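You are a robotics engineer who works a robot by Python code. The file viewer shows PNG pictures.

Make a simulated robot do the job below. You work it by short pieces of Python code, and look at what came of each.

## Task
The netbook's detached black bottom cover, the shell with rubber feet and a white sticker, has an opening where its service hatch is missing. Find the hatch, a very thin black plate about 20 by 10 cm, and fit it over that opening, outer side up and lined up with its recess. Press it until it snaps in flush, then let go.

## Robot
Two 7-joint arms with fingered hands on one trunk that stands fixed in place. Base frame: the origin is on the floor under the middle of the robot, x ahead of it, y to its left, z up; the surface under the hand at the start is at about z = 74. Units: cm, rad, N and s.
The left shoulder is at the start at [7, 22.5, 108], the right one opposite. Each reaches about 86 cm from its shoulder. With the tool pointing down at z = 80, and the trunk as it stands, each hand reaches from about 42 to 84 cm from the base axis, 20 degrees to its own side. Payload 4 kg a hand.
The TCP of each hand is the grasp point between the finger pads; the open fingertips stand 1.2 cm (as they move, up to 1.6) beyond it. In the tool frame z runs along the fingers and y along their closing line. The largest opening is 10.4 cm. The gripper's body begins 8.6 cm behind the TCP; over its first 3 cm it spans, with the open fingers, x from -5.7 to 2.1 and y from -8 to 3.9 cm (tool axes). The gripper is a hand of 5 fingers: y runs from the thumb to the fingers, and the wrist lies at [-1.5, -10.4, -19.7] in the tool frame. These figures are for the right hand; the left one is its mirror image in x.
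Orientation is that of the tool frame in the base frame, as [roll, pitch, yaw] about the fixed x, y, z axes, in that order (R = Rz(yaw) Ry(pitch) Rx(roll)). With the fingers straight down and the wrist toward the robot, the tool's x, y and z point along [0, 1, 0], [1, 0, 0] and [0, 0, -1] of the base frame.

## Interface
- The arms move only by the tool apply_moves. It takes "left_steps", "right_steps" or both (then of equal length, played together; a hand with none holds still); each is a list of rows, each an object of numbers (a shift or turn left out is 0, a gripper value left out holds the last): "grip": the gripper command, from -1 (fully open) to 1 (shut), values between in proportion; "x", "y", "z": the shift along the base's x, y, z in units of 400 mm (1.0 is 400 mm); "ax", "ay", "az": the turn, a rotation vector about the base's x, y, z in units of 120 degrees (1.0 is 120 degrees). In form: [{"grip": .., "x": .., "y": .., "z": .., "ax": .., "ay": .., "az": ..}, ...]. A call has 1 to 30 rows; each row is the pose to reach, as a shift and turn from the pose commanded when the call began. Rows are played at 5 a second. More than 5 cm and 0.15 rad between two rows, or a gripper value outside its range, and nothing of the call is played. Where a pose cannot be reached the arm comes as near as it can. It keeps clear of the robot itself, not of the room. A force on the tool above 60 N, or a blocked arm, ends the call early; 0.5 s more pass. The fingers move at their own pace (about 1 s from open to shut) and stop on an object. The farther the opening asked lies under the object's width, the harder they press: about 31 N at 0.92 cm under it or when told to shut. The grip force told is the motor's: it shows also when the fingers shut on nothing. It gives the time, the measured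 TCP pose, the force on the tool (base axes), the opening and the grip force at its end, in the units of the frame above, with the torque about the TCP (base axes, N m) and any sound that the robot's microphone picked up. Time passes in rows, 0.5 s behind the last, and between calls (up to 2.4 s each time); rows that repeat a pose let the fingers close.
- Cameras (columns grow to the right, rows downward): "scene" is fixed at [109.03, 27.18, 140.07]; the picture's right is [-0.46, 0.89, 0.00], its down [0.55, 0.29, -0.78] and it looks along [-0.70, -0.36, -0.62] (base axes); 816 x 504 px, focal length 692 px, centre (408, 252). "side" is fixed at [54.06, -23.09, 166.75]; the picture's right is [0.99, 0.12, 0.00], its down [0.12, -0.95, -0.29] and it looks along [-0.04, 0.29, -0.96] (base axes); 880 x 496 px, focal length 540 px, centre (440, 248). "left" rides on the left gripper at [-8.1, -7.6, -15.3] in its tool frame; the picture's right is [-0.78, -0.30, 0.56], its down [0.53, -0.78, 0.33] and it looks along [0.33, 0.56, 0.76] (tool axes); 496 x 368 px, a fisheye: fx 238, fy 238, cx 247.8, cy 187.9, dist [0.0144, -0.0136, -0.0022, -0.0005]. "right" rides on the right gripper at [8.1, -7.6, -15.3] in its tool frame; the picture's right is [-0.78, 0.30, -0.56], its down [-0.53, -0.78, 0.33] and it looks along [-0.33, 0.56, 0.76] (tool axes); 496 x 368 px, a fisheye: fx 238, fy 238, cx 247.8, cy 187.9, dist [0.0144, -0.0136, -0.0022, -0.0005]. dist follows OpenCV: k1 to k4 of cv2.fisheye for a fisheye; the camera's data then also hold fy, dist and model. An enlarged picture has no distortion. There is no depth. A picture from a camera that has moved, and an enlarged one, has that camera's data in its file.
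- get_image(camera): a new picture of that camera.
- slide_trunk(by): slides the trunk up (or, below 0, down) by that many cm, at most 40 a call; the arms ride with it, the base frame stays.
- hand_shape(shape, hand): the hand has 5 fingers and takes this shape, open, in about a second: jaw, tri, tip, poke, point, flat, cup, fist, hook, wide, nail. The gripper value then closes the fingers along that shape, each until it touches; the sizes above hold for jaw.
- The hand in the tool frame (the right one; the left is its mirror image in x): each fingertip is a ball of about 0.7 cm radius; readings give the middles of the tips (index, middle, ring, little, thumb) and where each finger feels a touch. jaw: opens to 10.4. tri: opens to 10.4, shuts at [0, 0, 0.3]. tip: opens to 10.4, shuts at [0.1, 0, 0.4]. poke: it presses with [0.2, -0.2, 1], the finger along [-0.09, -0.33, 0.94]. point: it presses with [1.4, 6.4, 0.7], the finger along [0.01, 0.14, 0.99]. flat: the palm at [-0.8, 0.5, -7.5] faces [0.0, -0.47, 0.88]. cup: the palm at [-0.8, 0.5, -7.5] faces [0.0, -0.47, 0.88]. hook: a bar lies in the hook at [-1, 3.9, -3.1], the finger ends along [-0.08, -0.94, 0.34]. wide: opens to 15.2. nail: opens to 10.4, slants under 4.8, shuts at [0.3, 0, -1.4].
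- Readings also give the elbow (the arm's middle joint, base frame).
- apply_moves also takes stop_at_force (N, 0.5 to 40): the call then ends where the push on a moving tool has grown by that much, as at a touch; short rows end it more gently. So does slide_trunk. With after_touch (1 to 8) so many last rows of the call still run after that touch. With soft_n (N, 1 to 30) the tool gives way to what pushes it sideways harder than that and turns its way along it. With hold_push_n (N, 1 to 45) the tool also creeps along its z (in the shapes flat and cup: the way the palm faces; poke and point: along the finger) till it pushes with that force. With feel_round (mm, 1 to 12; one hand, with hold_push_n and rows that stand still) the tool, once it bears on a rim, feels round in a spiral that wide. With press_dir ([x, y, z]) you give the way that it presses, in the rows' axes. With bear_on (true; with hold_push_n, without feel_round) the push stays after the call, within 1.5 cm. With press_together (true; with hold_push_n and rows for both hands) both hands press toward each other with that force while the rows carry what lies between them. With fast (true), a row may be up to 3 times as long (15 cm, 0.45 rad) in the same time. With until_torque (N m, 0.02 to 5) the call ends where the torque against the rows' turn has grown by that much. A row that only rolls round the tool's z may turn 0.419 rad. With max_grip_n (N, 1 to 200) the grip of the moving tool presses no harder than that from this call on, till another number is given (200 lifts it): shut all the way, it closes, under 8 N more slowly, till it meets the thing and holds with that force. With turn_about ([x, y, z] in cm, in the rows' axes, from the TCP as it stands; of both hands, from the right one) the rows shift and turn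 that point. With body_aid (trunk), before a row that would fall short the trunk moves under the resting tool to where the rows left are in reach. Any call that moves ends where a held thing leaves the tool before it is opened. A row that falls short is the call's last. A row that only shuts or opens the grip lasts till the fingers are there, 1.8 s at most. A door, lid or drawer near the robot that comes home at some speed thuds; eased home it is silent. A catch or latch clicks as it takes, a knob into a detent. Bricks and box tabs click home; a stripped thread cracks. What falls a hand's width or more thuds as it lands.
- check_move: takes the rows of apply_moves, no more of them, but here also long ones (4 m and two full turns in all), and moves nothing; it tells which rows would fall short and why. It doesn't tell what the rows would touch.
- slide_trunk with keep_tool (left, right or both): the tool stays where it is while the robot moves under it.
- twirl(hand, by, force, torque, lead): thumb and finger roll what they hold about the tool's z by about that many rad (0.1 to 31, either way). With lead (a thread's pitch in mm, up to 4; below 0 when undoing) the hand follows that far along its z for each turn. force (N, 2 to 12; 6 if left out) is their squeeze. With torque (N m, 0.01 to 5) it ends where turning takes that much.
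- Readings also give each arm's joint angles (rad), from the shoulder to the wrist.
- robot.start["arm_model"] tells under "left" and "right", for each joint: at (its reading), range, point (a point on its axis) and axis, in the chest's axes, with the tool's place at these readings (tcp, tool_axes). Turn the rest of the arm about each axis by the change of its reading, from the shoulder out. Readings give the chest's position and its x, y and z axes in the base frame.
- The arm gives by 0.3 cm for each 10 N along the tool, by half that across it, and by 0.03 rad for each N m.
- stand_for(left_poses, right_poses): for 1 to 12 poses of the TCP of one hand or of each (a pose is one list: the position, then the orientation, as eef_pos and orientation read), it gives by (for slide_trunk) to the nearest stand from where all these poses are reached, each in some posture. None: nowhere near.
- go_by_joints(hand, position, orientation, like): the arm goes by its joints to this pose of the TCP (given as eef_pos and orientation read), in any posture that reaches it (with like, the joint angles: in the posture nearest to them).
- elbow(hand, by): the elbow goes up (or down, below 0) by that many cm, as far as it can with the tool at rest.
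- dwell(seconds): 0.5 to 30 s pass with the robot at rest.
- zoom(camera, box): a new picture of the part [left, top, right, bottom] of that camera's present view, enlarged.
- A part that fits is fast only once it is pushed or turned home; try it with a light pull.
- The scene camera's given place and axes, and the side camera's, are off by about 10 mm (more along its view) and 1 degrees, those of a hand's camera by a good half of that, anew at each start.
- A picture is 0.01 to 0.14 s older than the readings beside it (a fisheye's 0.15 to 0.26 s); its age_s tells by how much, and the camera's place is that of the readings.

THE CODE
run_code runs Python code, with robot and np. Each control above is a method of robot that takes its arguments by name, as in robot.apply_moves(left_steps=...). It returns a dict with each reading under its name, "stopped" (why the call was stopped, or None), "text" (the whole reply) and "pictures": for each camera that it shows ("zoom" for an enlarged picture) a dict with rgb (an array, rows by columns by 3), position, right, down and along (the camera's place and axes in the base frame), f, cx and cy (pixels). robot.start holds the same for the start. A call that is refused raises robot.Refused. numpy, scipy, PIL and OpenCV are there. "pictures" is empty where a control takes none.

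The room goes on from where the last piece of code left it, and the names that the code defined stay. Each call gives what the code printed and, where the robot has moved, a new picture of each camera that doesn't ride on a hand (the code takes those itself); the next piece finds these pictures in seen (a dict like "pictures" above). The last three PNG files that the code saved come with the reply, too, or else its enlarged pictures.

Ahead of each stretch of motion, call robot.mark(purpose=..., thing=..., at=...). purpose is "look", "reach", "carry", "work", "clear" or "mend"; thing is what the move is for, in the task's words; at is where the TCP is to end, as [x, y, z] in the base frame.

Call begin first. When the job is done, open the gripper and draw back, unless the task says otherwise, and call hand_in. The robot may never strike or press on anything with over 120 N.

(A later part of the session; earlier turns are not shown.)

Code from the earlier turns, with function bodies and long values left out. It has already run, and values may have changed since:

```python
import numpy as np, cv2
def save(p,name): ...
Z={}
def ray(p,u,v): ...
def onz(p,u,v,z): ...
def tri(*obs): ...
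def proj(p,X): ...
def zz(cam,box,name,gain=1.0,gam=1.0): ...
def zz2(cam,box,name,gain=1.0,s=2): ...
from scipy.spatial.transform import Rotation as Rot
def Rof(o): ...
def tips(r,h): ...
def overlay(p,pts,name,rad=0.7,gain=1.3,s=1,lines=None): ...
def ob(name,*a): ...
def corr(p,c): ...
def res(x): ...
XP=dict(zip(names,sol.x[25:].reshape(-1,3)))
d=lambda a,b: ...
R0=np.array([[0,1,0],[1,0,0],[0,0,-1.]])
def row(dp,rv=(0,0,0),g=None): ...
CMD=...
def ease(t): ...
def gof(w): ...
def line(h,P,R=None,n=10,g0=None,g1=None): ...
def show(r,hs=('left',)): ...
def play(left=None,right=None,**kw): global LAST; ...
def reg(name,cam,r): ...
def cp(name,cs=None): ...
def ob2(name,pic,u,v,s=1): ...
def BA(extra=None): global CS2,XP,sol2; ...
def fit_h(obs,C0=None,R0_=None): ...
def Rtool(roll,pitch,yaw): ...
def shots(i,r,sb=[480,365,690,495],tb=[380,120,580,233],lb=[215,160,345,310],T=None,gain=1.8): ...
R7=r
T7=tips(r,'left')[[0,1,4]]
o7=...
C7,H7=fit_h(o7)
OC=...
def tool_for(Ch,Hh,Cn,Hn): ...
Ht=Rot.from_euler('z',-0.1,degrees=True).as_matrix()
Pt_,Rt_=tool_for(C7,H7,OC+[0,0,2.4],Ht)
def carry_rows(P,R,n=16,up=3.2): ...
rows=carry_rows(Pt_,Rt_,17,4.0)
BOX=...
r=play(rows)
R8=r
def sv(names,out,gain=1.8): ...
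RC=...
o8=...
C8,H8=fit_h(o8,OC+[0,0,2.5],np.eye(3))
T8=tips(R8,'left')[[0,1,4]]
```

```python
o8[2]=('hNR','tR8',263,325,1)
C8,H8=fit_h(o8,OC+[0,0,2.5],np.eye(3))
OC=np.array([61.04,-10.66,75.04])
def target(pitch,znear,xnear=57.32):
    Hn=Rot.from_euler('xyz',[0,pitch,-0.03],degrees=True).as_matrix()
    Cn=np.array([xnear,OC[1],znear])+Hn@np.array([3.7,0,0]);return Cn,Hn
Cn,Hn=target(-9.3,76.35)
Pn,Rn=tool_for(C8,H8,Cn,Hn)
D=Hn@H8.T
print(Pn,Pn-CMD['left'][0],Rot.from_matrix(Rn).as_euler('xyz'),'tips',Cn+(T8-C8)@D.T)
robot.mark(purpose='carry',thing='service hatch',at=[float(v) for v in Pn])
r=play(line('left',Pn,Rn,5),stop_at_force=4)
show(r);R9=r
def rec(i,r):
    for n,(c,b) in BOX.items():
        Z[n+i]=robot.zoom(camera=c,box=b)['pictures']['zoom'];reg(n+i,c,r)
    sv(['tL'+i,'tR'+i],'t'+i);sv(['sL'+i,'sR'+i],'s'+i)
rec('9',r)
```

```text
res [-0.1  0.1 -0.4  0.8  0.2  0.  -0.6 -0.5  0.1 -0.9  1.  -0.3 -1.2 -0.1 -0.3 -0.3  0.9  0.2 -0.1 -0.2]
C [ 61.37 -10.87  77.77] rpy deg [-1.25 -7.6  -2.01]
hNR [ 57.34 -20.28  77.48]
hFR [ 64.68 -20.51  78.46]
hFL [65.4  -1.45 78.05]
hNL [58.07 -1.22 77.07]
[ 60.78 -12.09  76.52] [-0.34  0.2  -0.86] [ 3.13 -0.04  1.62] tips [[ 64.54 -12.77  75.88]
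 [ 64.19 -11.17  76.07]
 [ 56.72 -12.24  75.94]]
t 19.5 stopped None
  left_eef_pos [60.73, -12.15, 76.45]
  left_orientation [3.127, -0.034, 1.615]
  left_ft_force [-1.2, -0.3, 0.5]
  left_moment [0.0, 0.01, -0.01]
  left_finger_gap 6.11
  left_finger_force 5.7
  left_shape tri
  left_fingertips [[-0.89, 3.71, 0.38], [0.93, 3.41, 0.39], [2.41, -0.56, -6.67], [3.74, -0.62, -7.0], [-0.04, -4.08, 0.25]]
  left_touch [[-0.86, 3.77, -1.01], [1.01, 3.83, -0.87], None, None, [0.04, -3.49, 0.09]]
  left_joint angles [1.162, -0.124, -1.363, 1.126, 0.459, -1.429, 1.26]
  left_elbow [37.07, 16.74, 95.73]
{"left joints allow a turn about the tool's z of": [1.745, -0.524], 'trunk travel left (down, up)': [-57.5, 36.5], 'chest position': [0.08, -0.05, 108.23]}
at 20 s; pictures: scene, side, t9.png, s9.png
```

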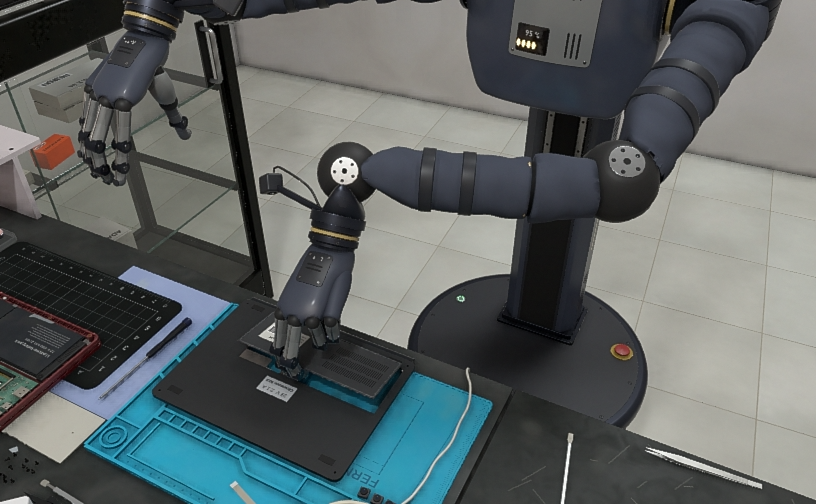

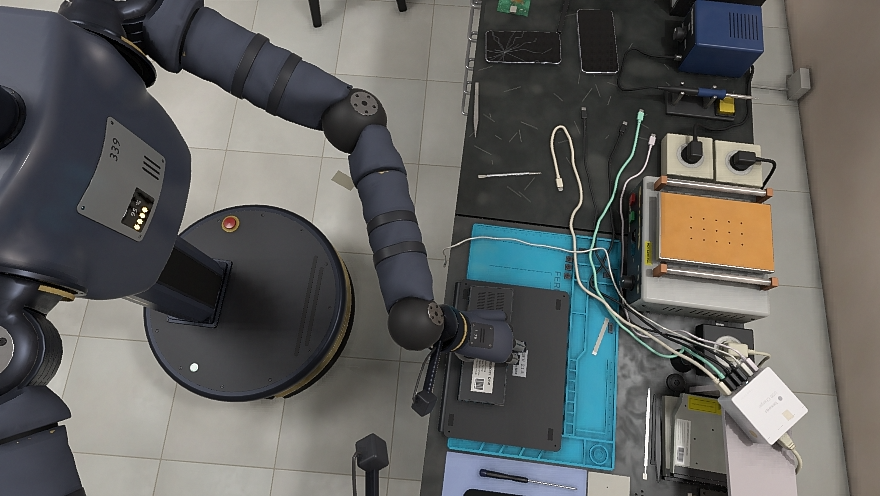

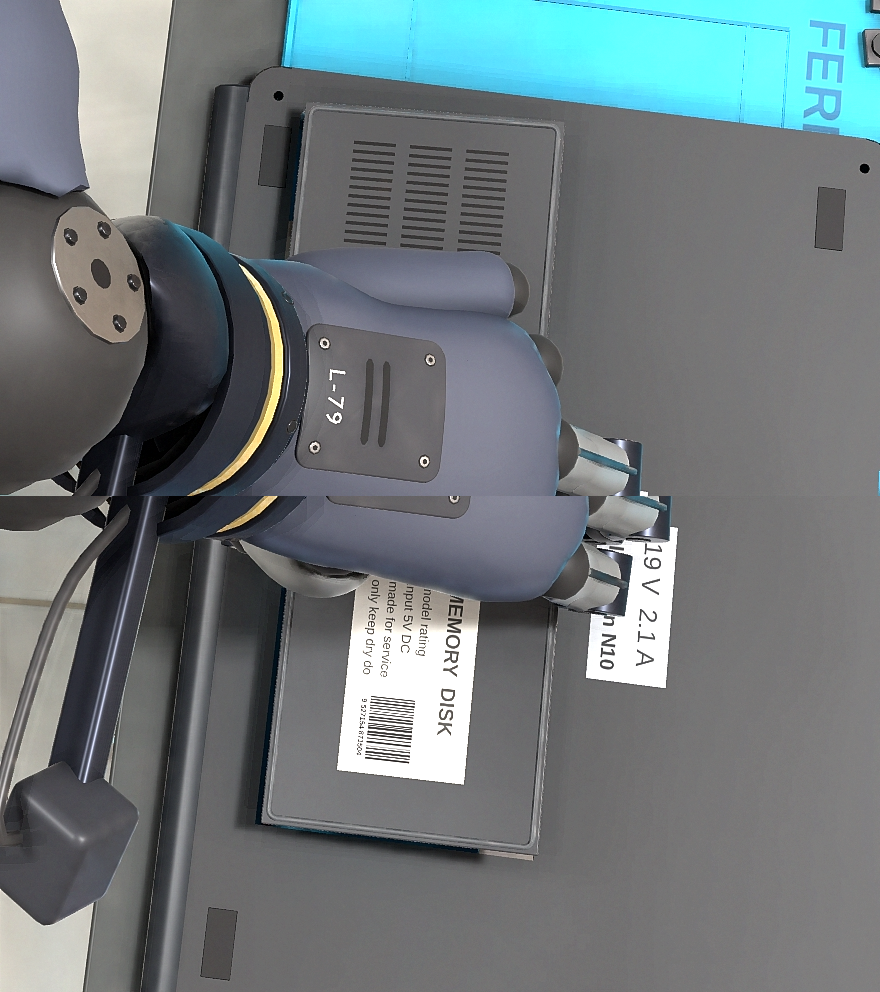

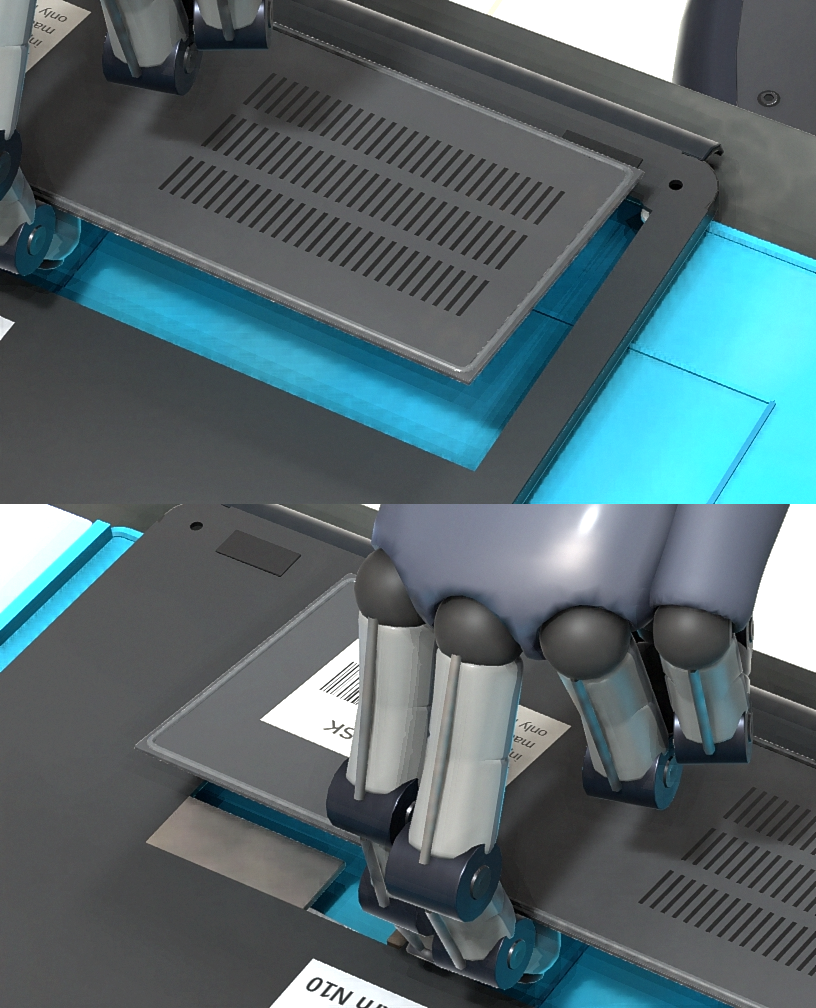

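```python
o9=[('hNL','tL9',304,101,1),('hFL','tL9',565,121,1),('hNR','tR9',261,324,1),('hFR','tR9',538,359,1),('lNR','tR9',337,274,1),('lFR','tR9',464,288,1),
('hNL','sL9',643,170,1),('hFL','sL9',469,382,1),('hFR','sR9',134,244,1),('lFR','sR9',260,215,1),('hNR','sR9',349,67,1)]
C9,H9=fit_h(o9,OC+[0,0,2],np.eye(3))
T9=tips(R9,'left')[[0,1,4]];print(T9,(T9-C9)@H9,CMD['left'][0])
Z['l9']=robot.zoom(camera='left',box=[200,150,370,320])['pictures']['zoom'];reg('l9','left',R9);overlay(cp('l9'),None,'l9',gain=2.5,s=2)
```

```text
res [ 1.2  1.3 -0.3  0.5  0.1  1.6  0.2 -1.1  0.1 -0.1  1.1  0.5  0.2 -0.7 -0.2 -0.   1.7 -0.9  0.2  1.   1.7 -0.2]
C [ 60.96 -10.72  76.9 ] rpy deg [-1.91 -9.51  0.4 ]
hNR [ 57.32 -20.29  76.6 ]
hFR [ 64.63 -20.21  77.82]
hFL [64.59 -1.14 77.19]
hNL [57.3  -1.22 75.97]
[[ 64.48 -12.86  76.09]
 [ 64.1  -11.06  76.14]
 [ 56.66 -12.36  76.14]] [[ 3.33 -2.13 -1.44]
 [ 2.97 -0.32 -1.27]
 [-4.38 -1.61 -0.09]] [ 60.78 -12.09  76.52]
at 20 s; pictures: l9.png
```

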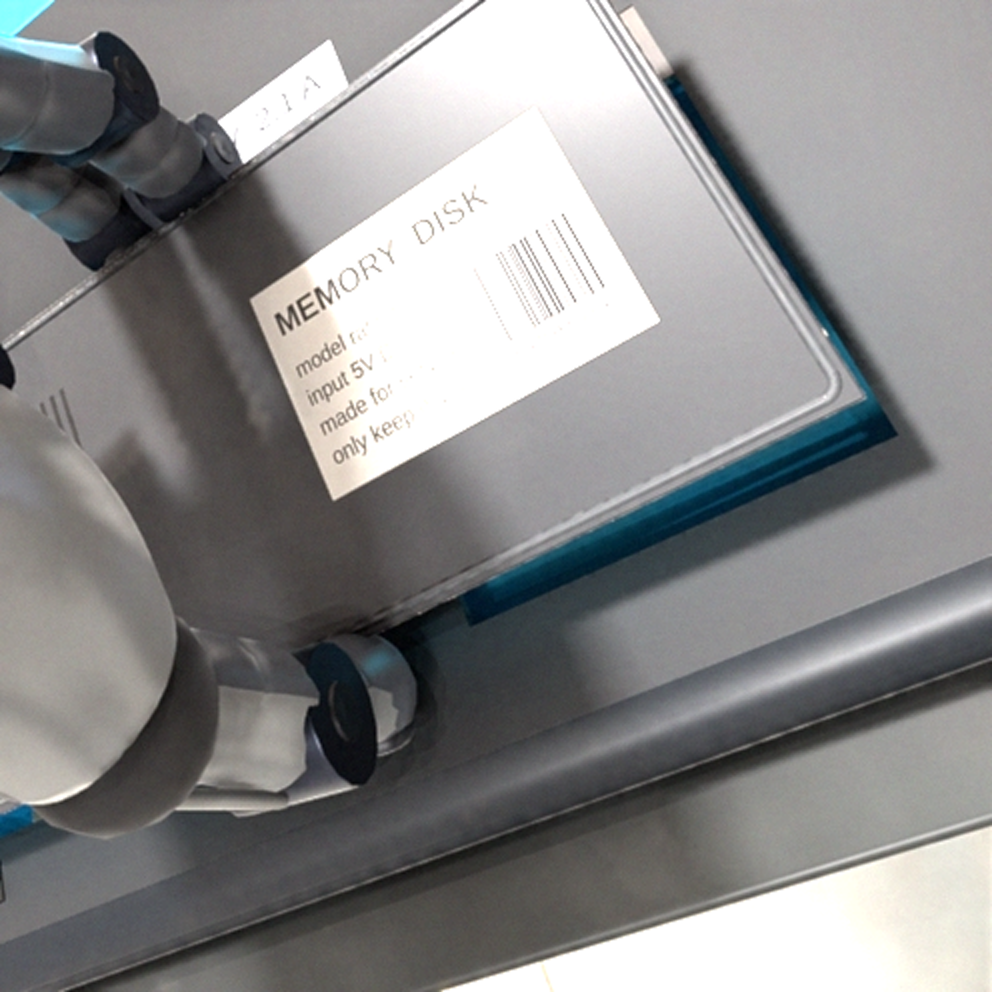

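```python
p0,r0=CMD['left']
rv=np.radians([2.2,0,0]);dp=np.array([0.0,0.09,-0.25])
robot.mark(purpose='carry',thing='service hatch',at=[float(v) for v in p0+dp])
rows=[row(dp*0.6,rv*0.6),row(dp,rv),row(dp,rv)]+[row(dp,rv,g=gof(w)) for w in(6.8,7.4,8.0,8.6,9.2)]
r=play(rows)
show(r);R10=r;print(r['text'])
rec('10',r)
Z['l10']=robot.zoom(camera='left',box=[200,150,370,320])['pictures']['zoom'];reg('l10','left',R10);overlay(cp('l10'),None,'l10',gain=2.0,s=2)
```

```text
t 22.4 stopped None
  left_eef_pos [60.89, -11.99, 76.19]
  left_orientation [3.128, -0.078, 1.613]
  left_ft_force [-0.2, -0.1, -1.3]
  left_mean force [-0.08, 0.16, 0.2]
  left_moment [0.0, -0.01, 0.02]
  left_finger_gap 9.21
  left_finger_force 0.1
  left_shape tri
  left_fingertips [[-0.92, 5.27, 0.34], [0.97, 5.29, 0.41], [2.5, -0.76, -5.6], [3.69, -0.87, -6.25], [0.0, -5.42, 0.32]]
  left_joint angles [1.208, -0.141, -1.431, 1.091, 0.515, -1.433, 1.272]
  left_elbow [37.42, 15.74, 96.82]
{"left joints allow a turn about the tool's z of": [1.745, -0.349], 'trunk travel left (down, up)': [-57.5, 36.5], 'chest position': [0.03, -0.09, 108.09]}
time: 22.4
left_eef_pos: [60.89, -11.99, 76.19]
left_orientation: [3.128, -0.078, 1.613]
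left_ft_force: [-0.2, -0.1, -1.3]
left_mean force: [-0.08, 0.16, 0.2]
left_moment: [0.0, -0.01, 0.02]
left_finger_gap: 9.21
left_finger_force: 0.1
left_shape: tri
left_fingertips: [[-0.92, 5.27, 0.34], [0.97, 5.29, 0.41], [2.5, -0.76, -5.6], [3.69, -0.87, -6.25], [0.0, -5.42, 0.32]]
left_joint angles: [1.208, -0.141, -1.431, 1.091, 0.515, -1.433, 1.272]
left_elbow: [37.42, 15.74, 96.82]
right_eef_pos: [57.18, -35.33, 96.25]
right_orientation: [3.141, -0.001, 1.572]
right_ft_force: [-0.2, 0.0, 0.4]
right_mean force: [-0.07, -0.09, 0.03]
right_moment: [0.0, 0.0, -0.01]
right_finger_gap: 10.35
right_finger_force: 0.0
right_shape: jaw
right_fingertips: [[0.62, 5.75, 0.29], [-1.11, 5.92, 0.4], [-2.81, 5.88, -0.07], [-4.24, 5.75, -1.9], [-0.06, -5.94, 0.23]]
right_joint angles: [1.173, 1.1, -0.799, 1.798, -2.016, 1.463, -2.594]
right_elbow: [22.61, -51.14, 102.87]
left joints allow a turn about the tool's z of: [1.745, -0.349]
trunk travel left (down, up): [-57.5, 36.5]
chest position: [0.03, -0.09, 108.09]
chest axes: [[1.0, 0.0, -0.0002], [0.0, 1.0, 0.0002], [0.0002, -0.0002, 1.0]]
at 22 s; pictures: scene, side, t10.png, s10.png, l10.png
```

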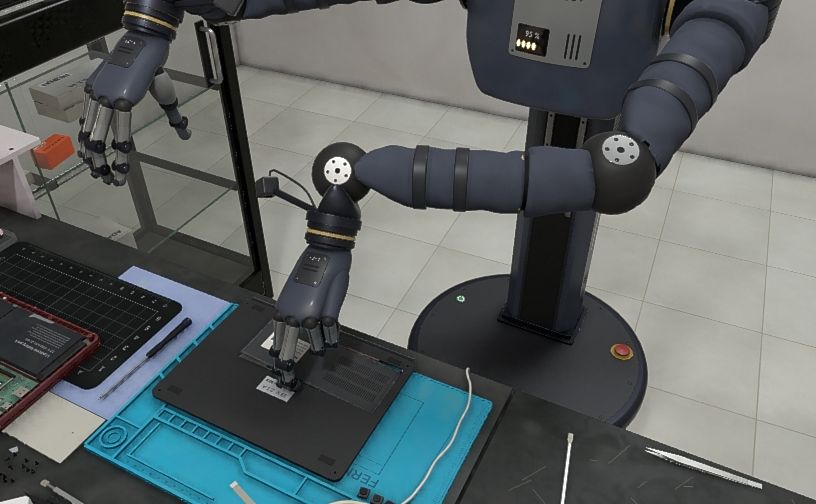

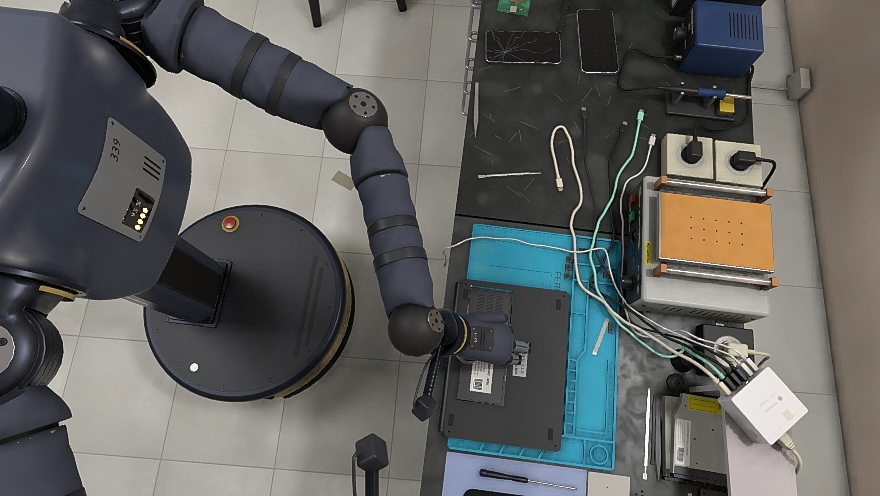

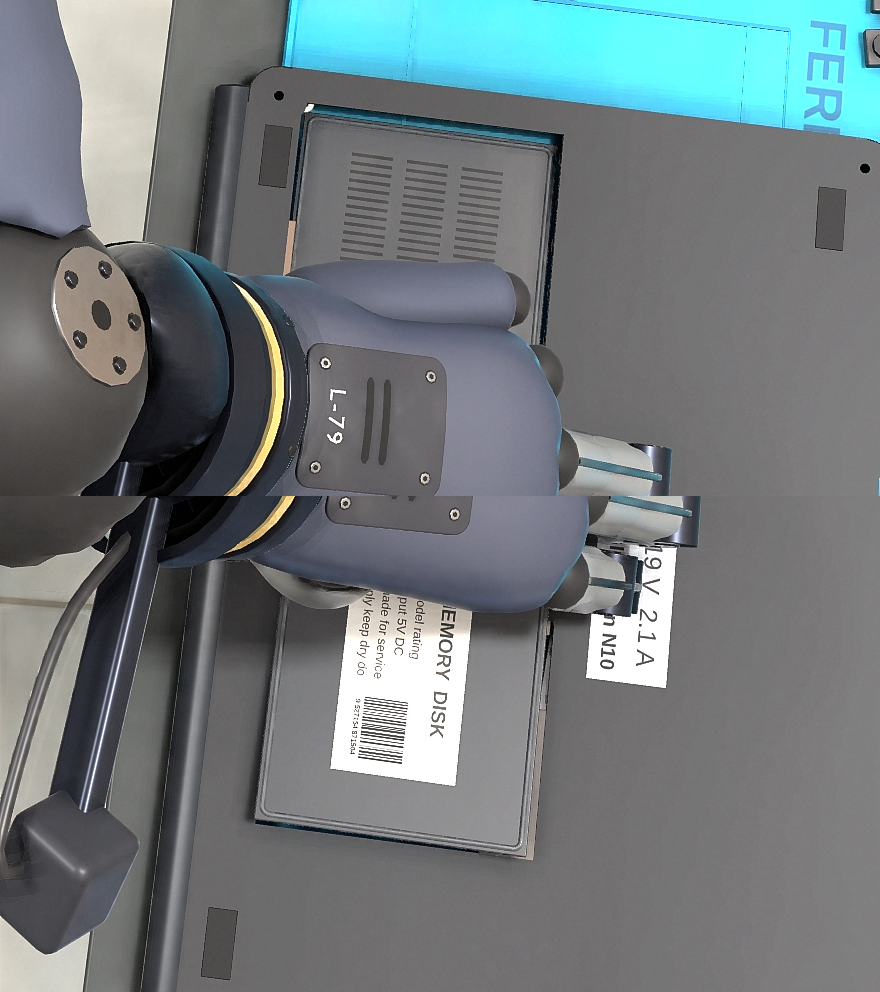

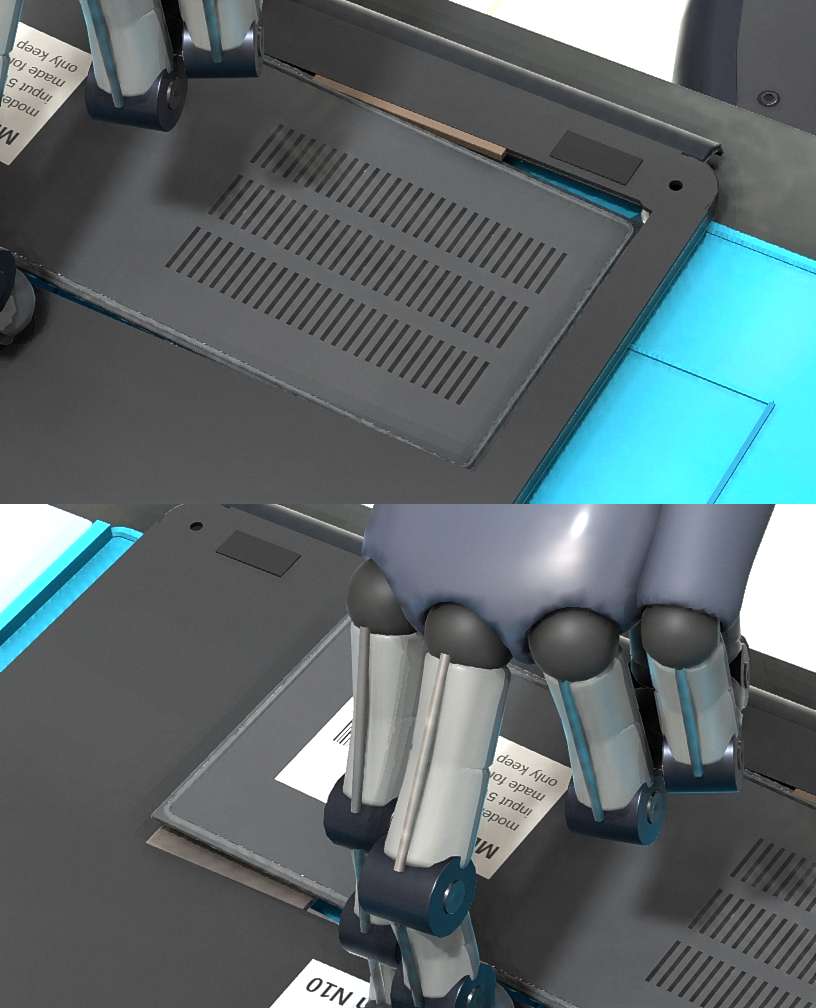

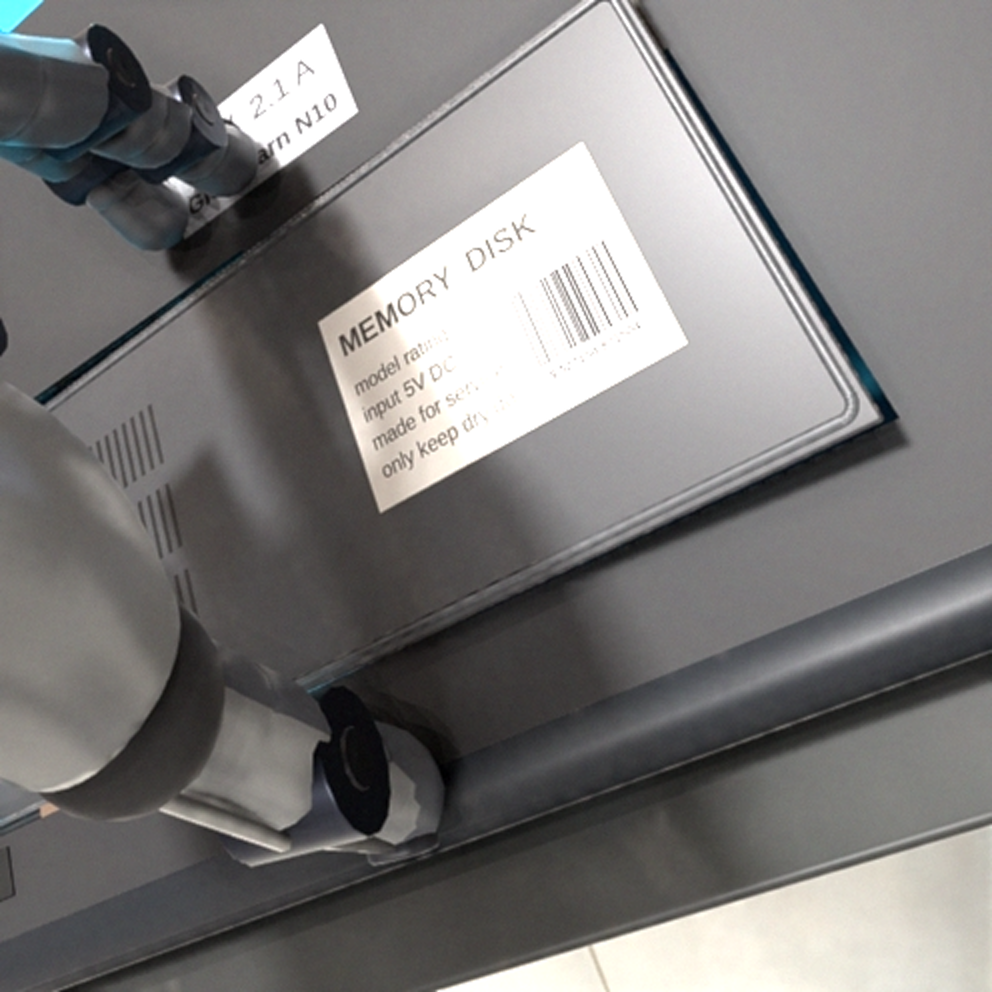

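```python
o10=[('hNL','tL10',305,112,1),('hFL','tL10',557,145,1),('hNR','tR10',255,323,1),('hFR','tR10',526,361,1),('lNR','tR10',330,273,1),('lFR','tR10',456,290,1),
('hNL','sL10',641,222,1),('hFR','sR10',152,311,1),('lFR','sR10',275,273,1),('lFL','sL10',8,165,1),('lNL','sL10',90,60,1)]
C10,H10=fit_h(o10,OC+[0,0,0.2],np.eye(3))
print(RC)
zz('scene',[345,350,425,420],'e1',2.5);zz('scene',[225,310,305,380],'e2',2.5);zz2('left',[290,160,370,240],'e3',1.6)
```

```text
res [ 0.2  0.9  0.8  0.4 -0.5  0.2  0.6 -0.3  0.2  0.6  0.3  1.2  1.9 -0.   0.2 -0.5 -1.   1.2  0.4 -0.   6.5 -1. ]
C [ 60.97 -10.72  75.1 ] rpy deg [-3.63 -0.49 -0.6 ]
hNR [ 57.16 -20.22  75.67]
hFR [ 64.57 -20.27  75.74]
hFL [64.77 -1.23 74.53]
hNL [57.37 -1.17 74.47]
{'NL': array([57.29, -1.02, 75.04]), 'FL': array([64.8 , -1.  , 75.04]), 'NR': array([ 57.21, -20.32,  75.04]), 'FR': array([ 64.85, -20.32,  75.04])}
at 22 s; pictures: e1.png, e2.png, e3.png
```

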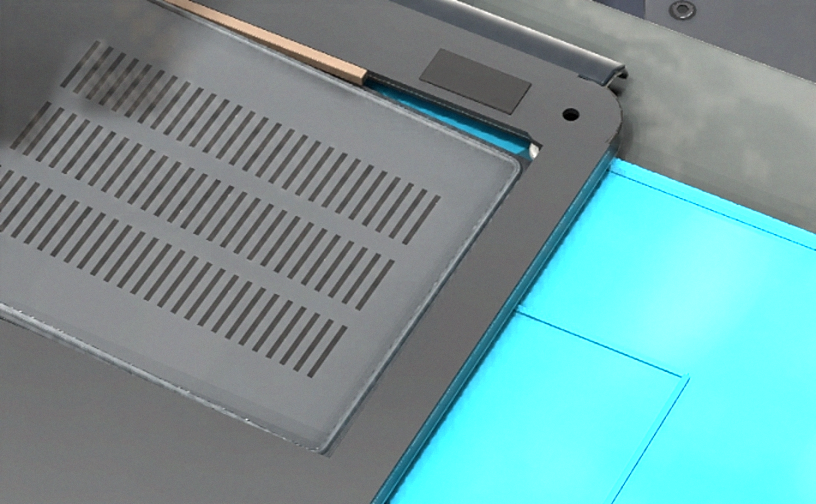

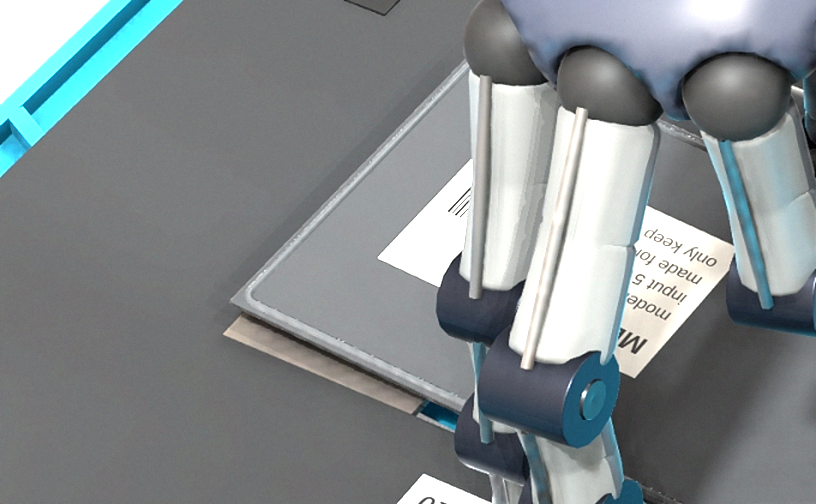

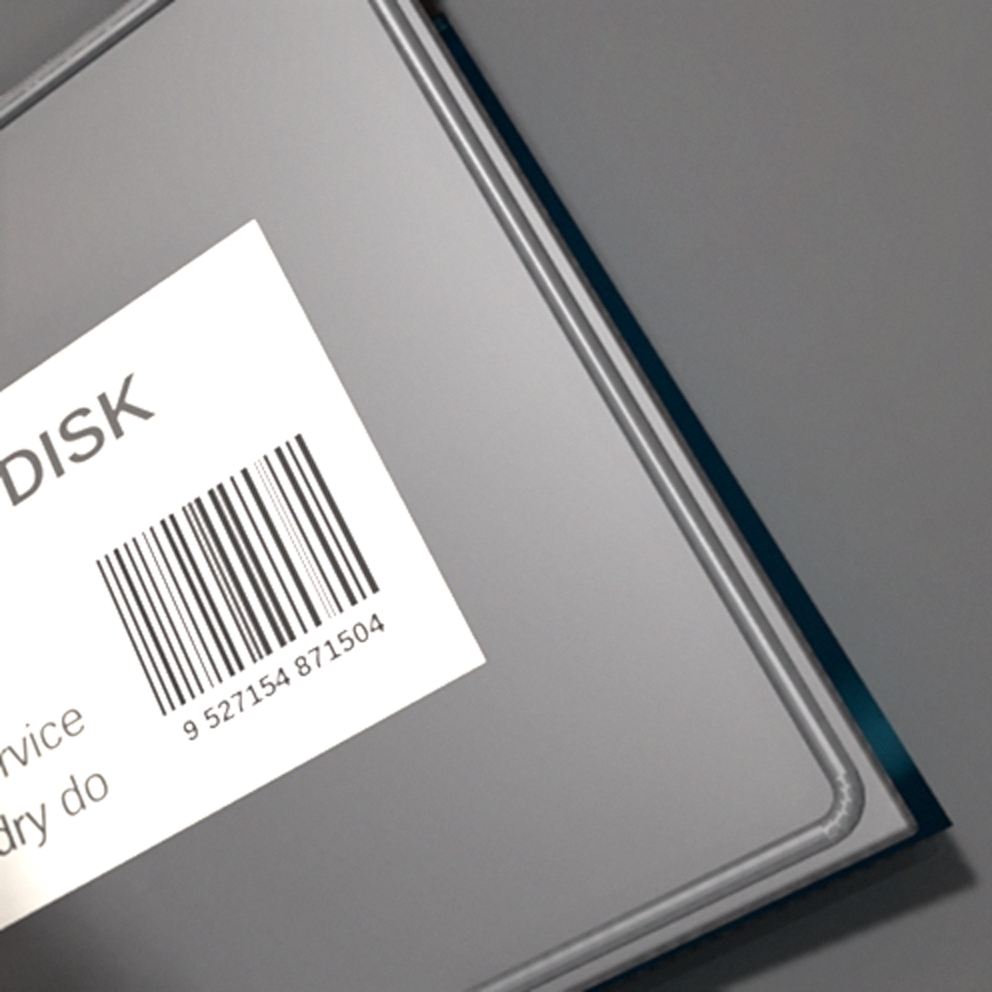

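```python
p0,r0=CMD['left'];print(p0)
rv=Rot.from_matrix(R0@r0.T).as_rotvec()
d=np.array([61.04,-13.1,77.2])-p0
robot.mark(purpose='work',thing='service hatch',at=[61.04,-13.1,76.2])
rows=[row([0,0,0.6],g=gof(9.2)),row([d[0]*.2,d[1]*.2,1.15],rv*.2,g=gof(8.5)),row([d[0]*.5,d[1]*.5,1.3],rv*.5,g=gof(6.0)),row([d[0]*.8,d[1]*.8,1.3],rv*.8,g=gof(3.5)),row([d[0],d[1],1.2],rv,g=gof(1.3)),row(d,rv,g=1)]
r=play(rows,max_grip_n=200)
show(r)
print(tips(r,'left'))
rows=[row([0,0,-z]) for z in np.r_[0.3,0.55,np.arange(0.7,2.3,0.1)]]
r=play(rows,stop_at_force=20)
R11=r;print(r['text']);print(tips(r,'left'))
rec('11',r)
Z['l11']=robot.zoom(camera='left',box=[200,150,370,320])['pictures']['zoom'];reg('l11','left',r);overlay(cp('l11'),None,'l11',gain=1.7,s=2)
```

```text
[ 60.78 -12.    76.27]
t 24.1 stopped None
  left_eef_pos [61.19, -13.15, 77.16]
  left_orientation [-3.141, 0.0, 1.565]
  left_ft_force [0.8, 0.3, -0.9]
  left_moment [0.0, 0.03, -0.04]
  left_finger_gap 3.81
  left_finger_force 0.0
  left_shape tri
  left_fingertips [[-0.89, 2.31, 0.46], [0.93, 2.07, 0.37], [2.5, -0.76, -5.6], [3.69, -0.87, -6.25], [0.02, -3.08, 0.29]]
  left_joint angles [1.265, -0.112, -1.477, 1.115, 0.625, -1.34, 1.292]
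  left_elbow [38.0, 16.88, 98.24]
{"left joints allow a turn about the tool's z of": [1.745, -0.524], 'trunk travel left (down, up)': [-57.5, 36.5], 'chest position': [-0.2, 0.02, 107.95]}
[[ 63.49 -14.05  76.7 ]
 [ 63.27 -12.23  76.79]
 [ 60.45 -10.65  82.76]
 [ 60.35  -9.46  83.41]
 [ 58.11 -13.11  76.87]]
time: 28.3
left_eef_pos: [61.18, -13.21, 76.25]
left_orientation: [3.136, 0.004, 1.563]
left_ft_force: [0.1, -0.4, 3.1]
left_moment: [-0.01, 0.0, -0.01]
left_finger_gap: 0.0
left_finger_force: 31.3
left_shape: tri
left_fingertips: [[-0.77, -0.17, 0.27], [0.89, 0.05, 0.14], [2.45, -0.52, -6.57], [3.68, -0.53, -7.02], [-0.07, 0.18, -0.01]]
left_joint angles: [1.248, -0.115, -1.489, 1.098, 0.611, -1.312, 1.299]
left_elbow: [37.86, 16.82, 97.81]
right_eef_pos: [57.21, -35.29, 96.31]
right_orientation: [3.141, -0.001, 1.572]
right_ft_force: [-0.6, 0.5, -0.1]
right_moment: [-0.01, -0.01, -0.02]
right_finger_gap: 10.35
right_finger_force: 0.0
right_shape: jaw
right_fingertips: [[0.62, 5.75, 0.29], [-1.11, 5.92, 0.4], [-2.81, 5.88, -0.07], [-4.24, 5.75, -1.9], [-0.06, -5.94, 0.23]]
right_joint angles: [1.171, 1.1, -0.799, 1.798, -2.016, 1.463, -2.594]
right_elbow: [22.21, -51.24, 103.07]
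left joints allow a turn about the tool's z of: [1.745, -0.524]
trunk travel left (down, up): [-57.6, 36.4]
chest position: [0.0, 0.03, 108.01]
chest axes: [[1.0, 0.0, 0.0005], [0.0, 1.0, 0.0], [-0.0005, 0.0, 1.0]]
heard: snap
stopped in row 17 (left hand): the force on the tool changed by as much as was asked; the commanded pose now lies on the row's line, as far along as the tool got
[[ 61.01 -13.98  75.98]
 [ 61.24 -12.32  76.11]
 [ 60.64 -10.73  82.81]
 [ 60.64  -9.5   83.25]
 [ 61.36 -13.28  76.26]]
at 31 s; pictures: scene, side, t11.png, s11.png, l11.png
```

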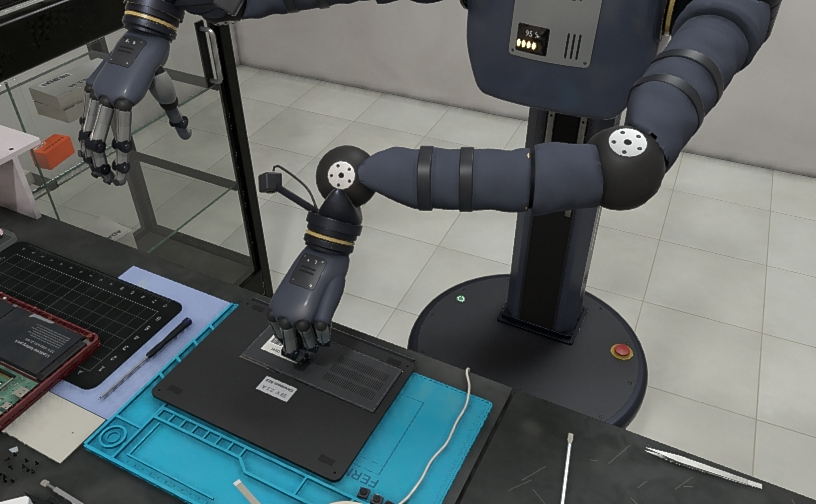

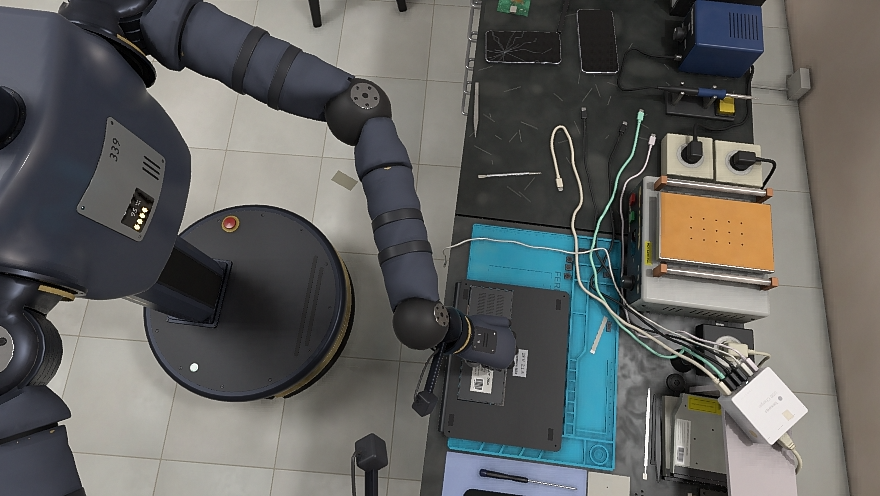

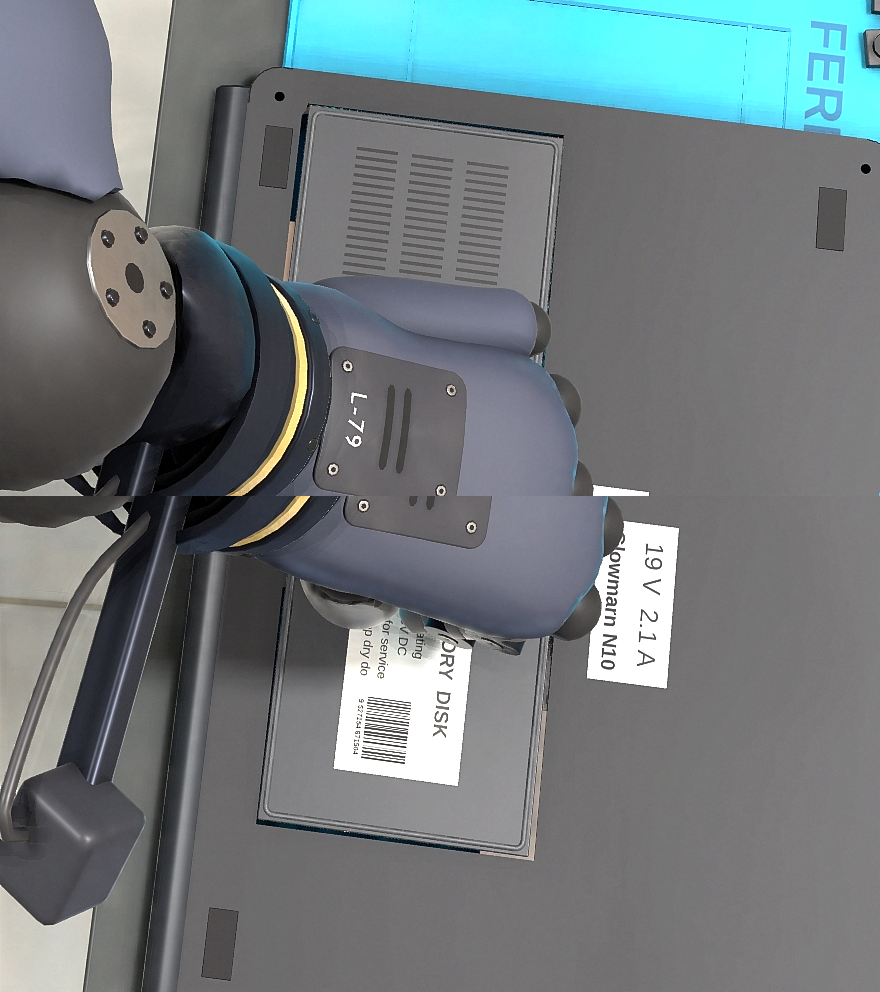

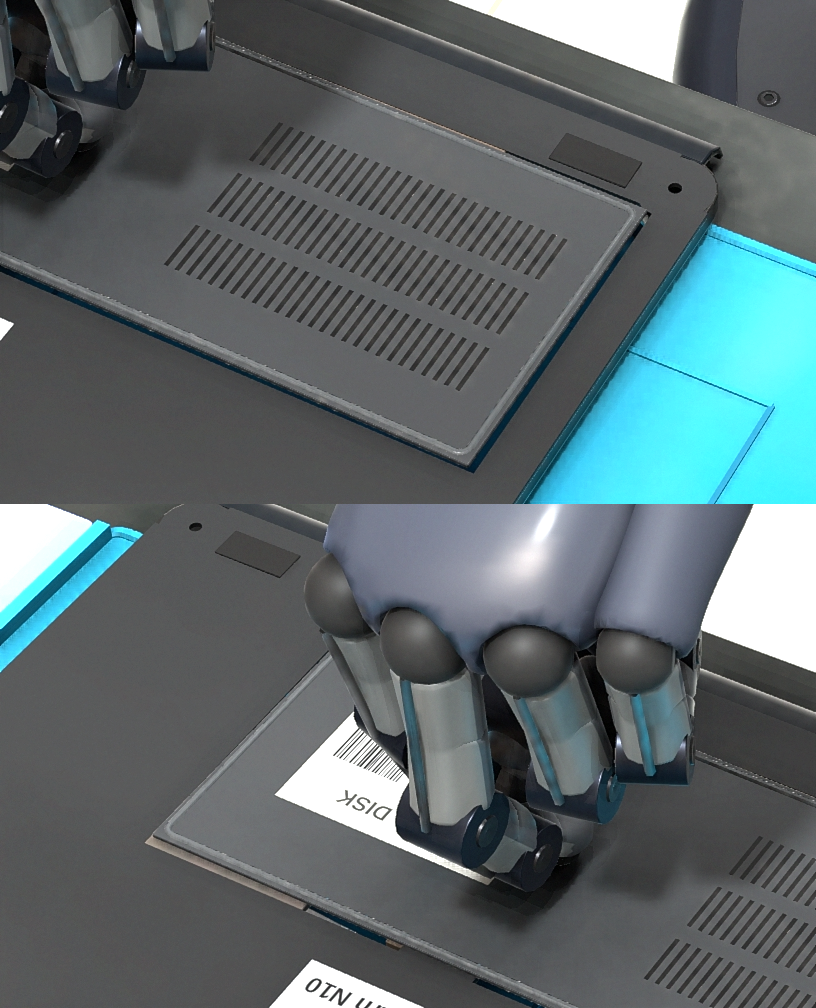

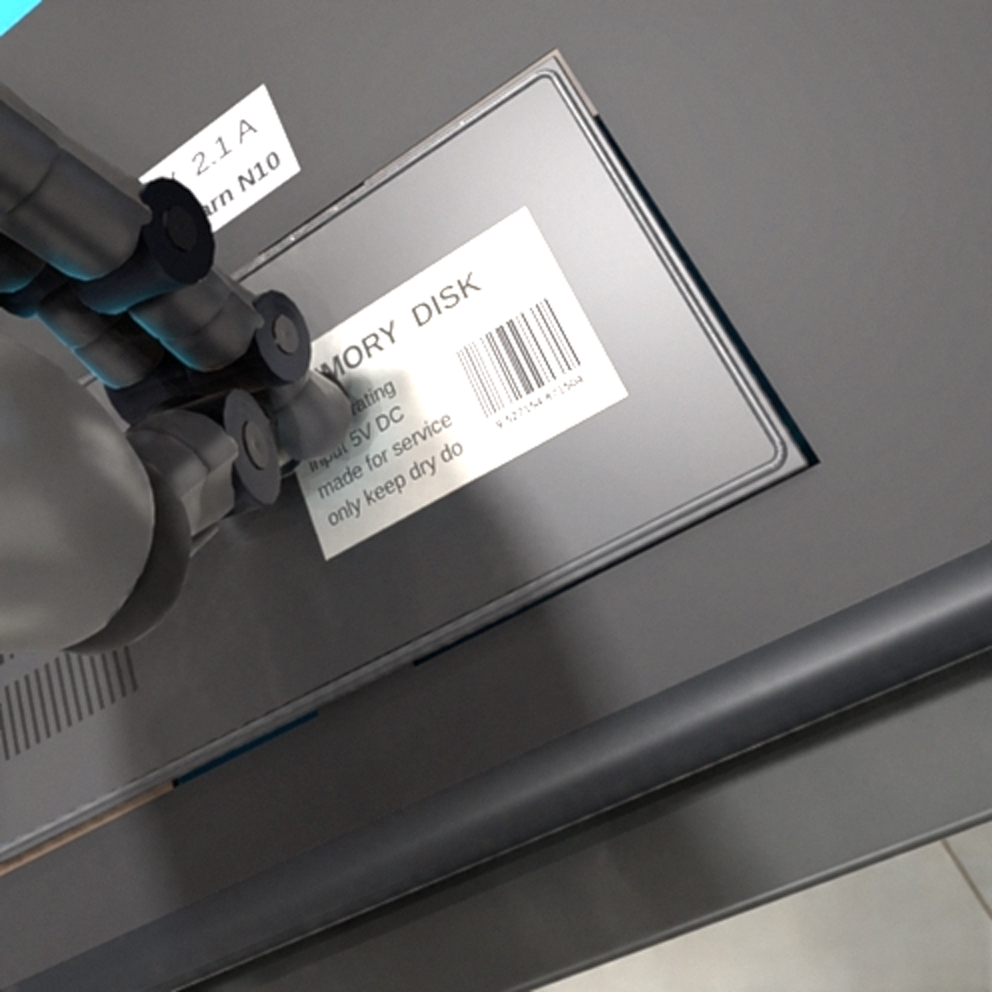

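```python
o11=[('hNL','tL11',309,105,1),('hFL','tL11',562,138,1),('hNR','tR11',259,324,1),('hFR','tR11',529,360,1),('lNR','tR11',333,273,1),('lFR','tR11',458,290,1),
('hNL','sL11',644,208,1),('hFL','sL11',467,462,1),('hFR','sR11',154,331,1),('lFR','sR11',275,291,1)]
C11,H11=fit_h(o11,OC+[0,0,0.2],np.eye(3))
print(tri((cp('tL11'),279.5,97),(cp('sL11'),675.5,188.5)),tri((cp('tL0'),278.5,96),(cp('sL0'),676.5,185)))
```

```text
res [-0.3  1.4  0.7  0.4 -0.9 -0.8 -0.  -0.5  0.4  0.2  0.8  0.5  1.1 -0.5 -0.1  0.1  0.3 -0.5 -0.1  0.6]
C [ 61.05 -10.66  75.14] rpy deg [-0.53 -0.58 -0.47]
hNR [ 57.27 -20.18  75.19]
hFR [ 64.68 -20.22  75.27]
hFL [64.83 -1.14 75.09]
hNL [57.43 -1.1  75.01]
(array([56.55, -0.88, 74.85]), [np.float64(0.008297176444599551), np.float64(0.008297176444603585)]) (array([56.52, -0.87, 74.93]), [np.float64(0.00893618799138345), np.float64(0.00893618799138816)])
at 31 s; pictures: none, as the robot has not moved
```

```python
p0,r0=CMD['left']
end=np.array([57.0,6.0,90.0]);d=end-p0
robot.mark(purpose='clear',thing='service hatch',at=[float(v) for v in end])
rows=[];n=11
for i in range(1,n+1):
    t=i/n;s=ease(np.clip((t-0.2)/0.8,0,1));zs=ease(min(1,t/0.85))
    rows.append(row([d[0]*s,d[1]*s,d[2]*zs],g=1-2*ease(np.clip((t-0.15)/0.6,0,1))))
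r=play(rows);R12=r;print(r['text'])
rec('12',r)
zz('scene',[140,280,440,500],'fin',1.6)
```

```text
time: 33.5
left_eef_pos: [56.78, 6.12, 89.75]
left_orientation: [3.138, 0.004, 1.563]
left_ft_force: [0.2, -0.7, -0.5]
left_moment: [0.02, 0.01, 0.03]
left_finger_gap: 10.09
left_finger_force: 0.1
left_shape: tri
left_fingertips: [[-0.84, 5.7, 0.32], [0.79, 5.8, 0.42], [2.47, -0.65, -5.61], [3.57, -0.86, -6.22], [0.04, -5.82, 0.21]]
left_joint angles: [1.435, 0.506, -1.361, 1.84, 0.871, -1.546, 1.262]
left_elbow: [37.06, 36.98, 104.67]
right_eef_pos: [57.23, -35.15, 96.26]
right_orientation: [3.141, -0.001, 1.572]
right_ft_force: [-0.1, -0.6, -0.4]
right_moment: [0.0, 0.0, 0.0]
right_finger_gap: 10.35
right_finger_force: 0.1
right_shape: jaw
right_fingertips: [[0.62, 5.75, 0.29], [-1.11, 5.92, 0.4], [-2.81, 5.88, -0.07], [-4.24, 5.75, -1.9], [-0.06, -5.94, 0.23]]
right_joint angles: [1.171, 1.1, -0.799, 1.798, -2.016, 1.463, -2.594]
right_elbow: [22.21, -51.24, 103.07]
left joints allow a turn about the tool's z of: [3.491, -2.269]
trunk travel left (down, up): [-57.6, 36.4]
chest position: [-0.04, -0.12, 108.06]
chest axes: [[1.0, 0.0, -0.0001], [0.0, 1.0, 0.0002], [0.0001, -0.0002, 1.0]]
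at 33 s; pictures: scene, side, t12.png, s12.png, fin.png
```

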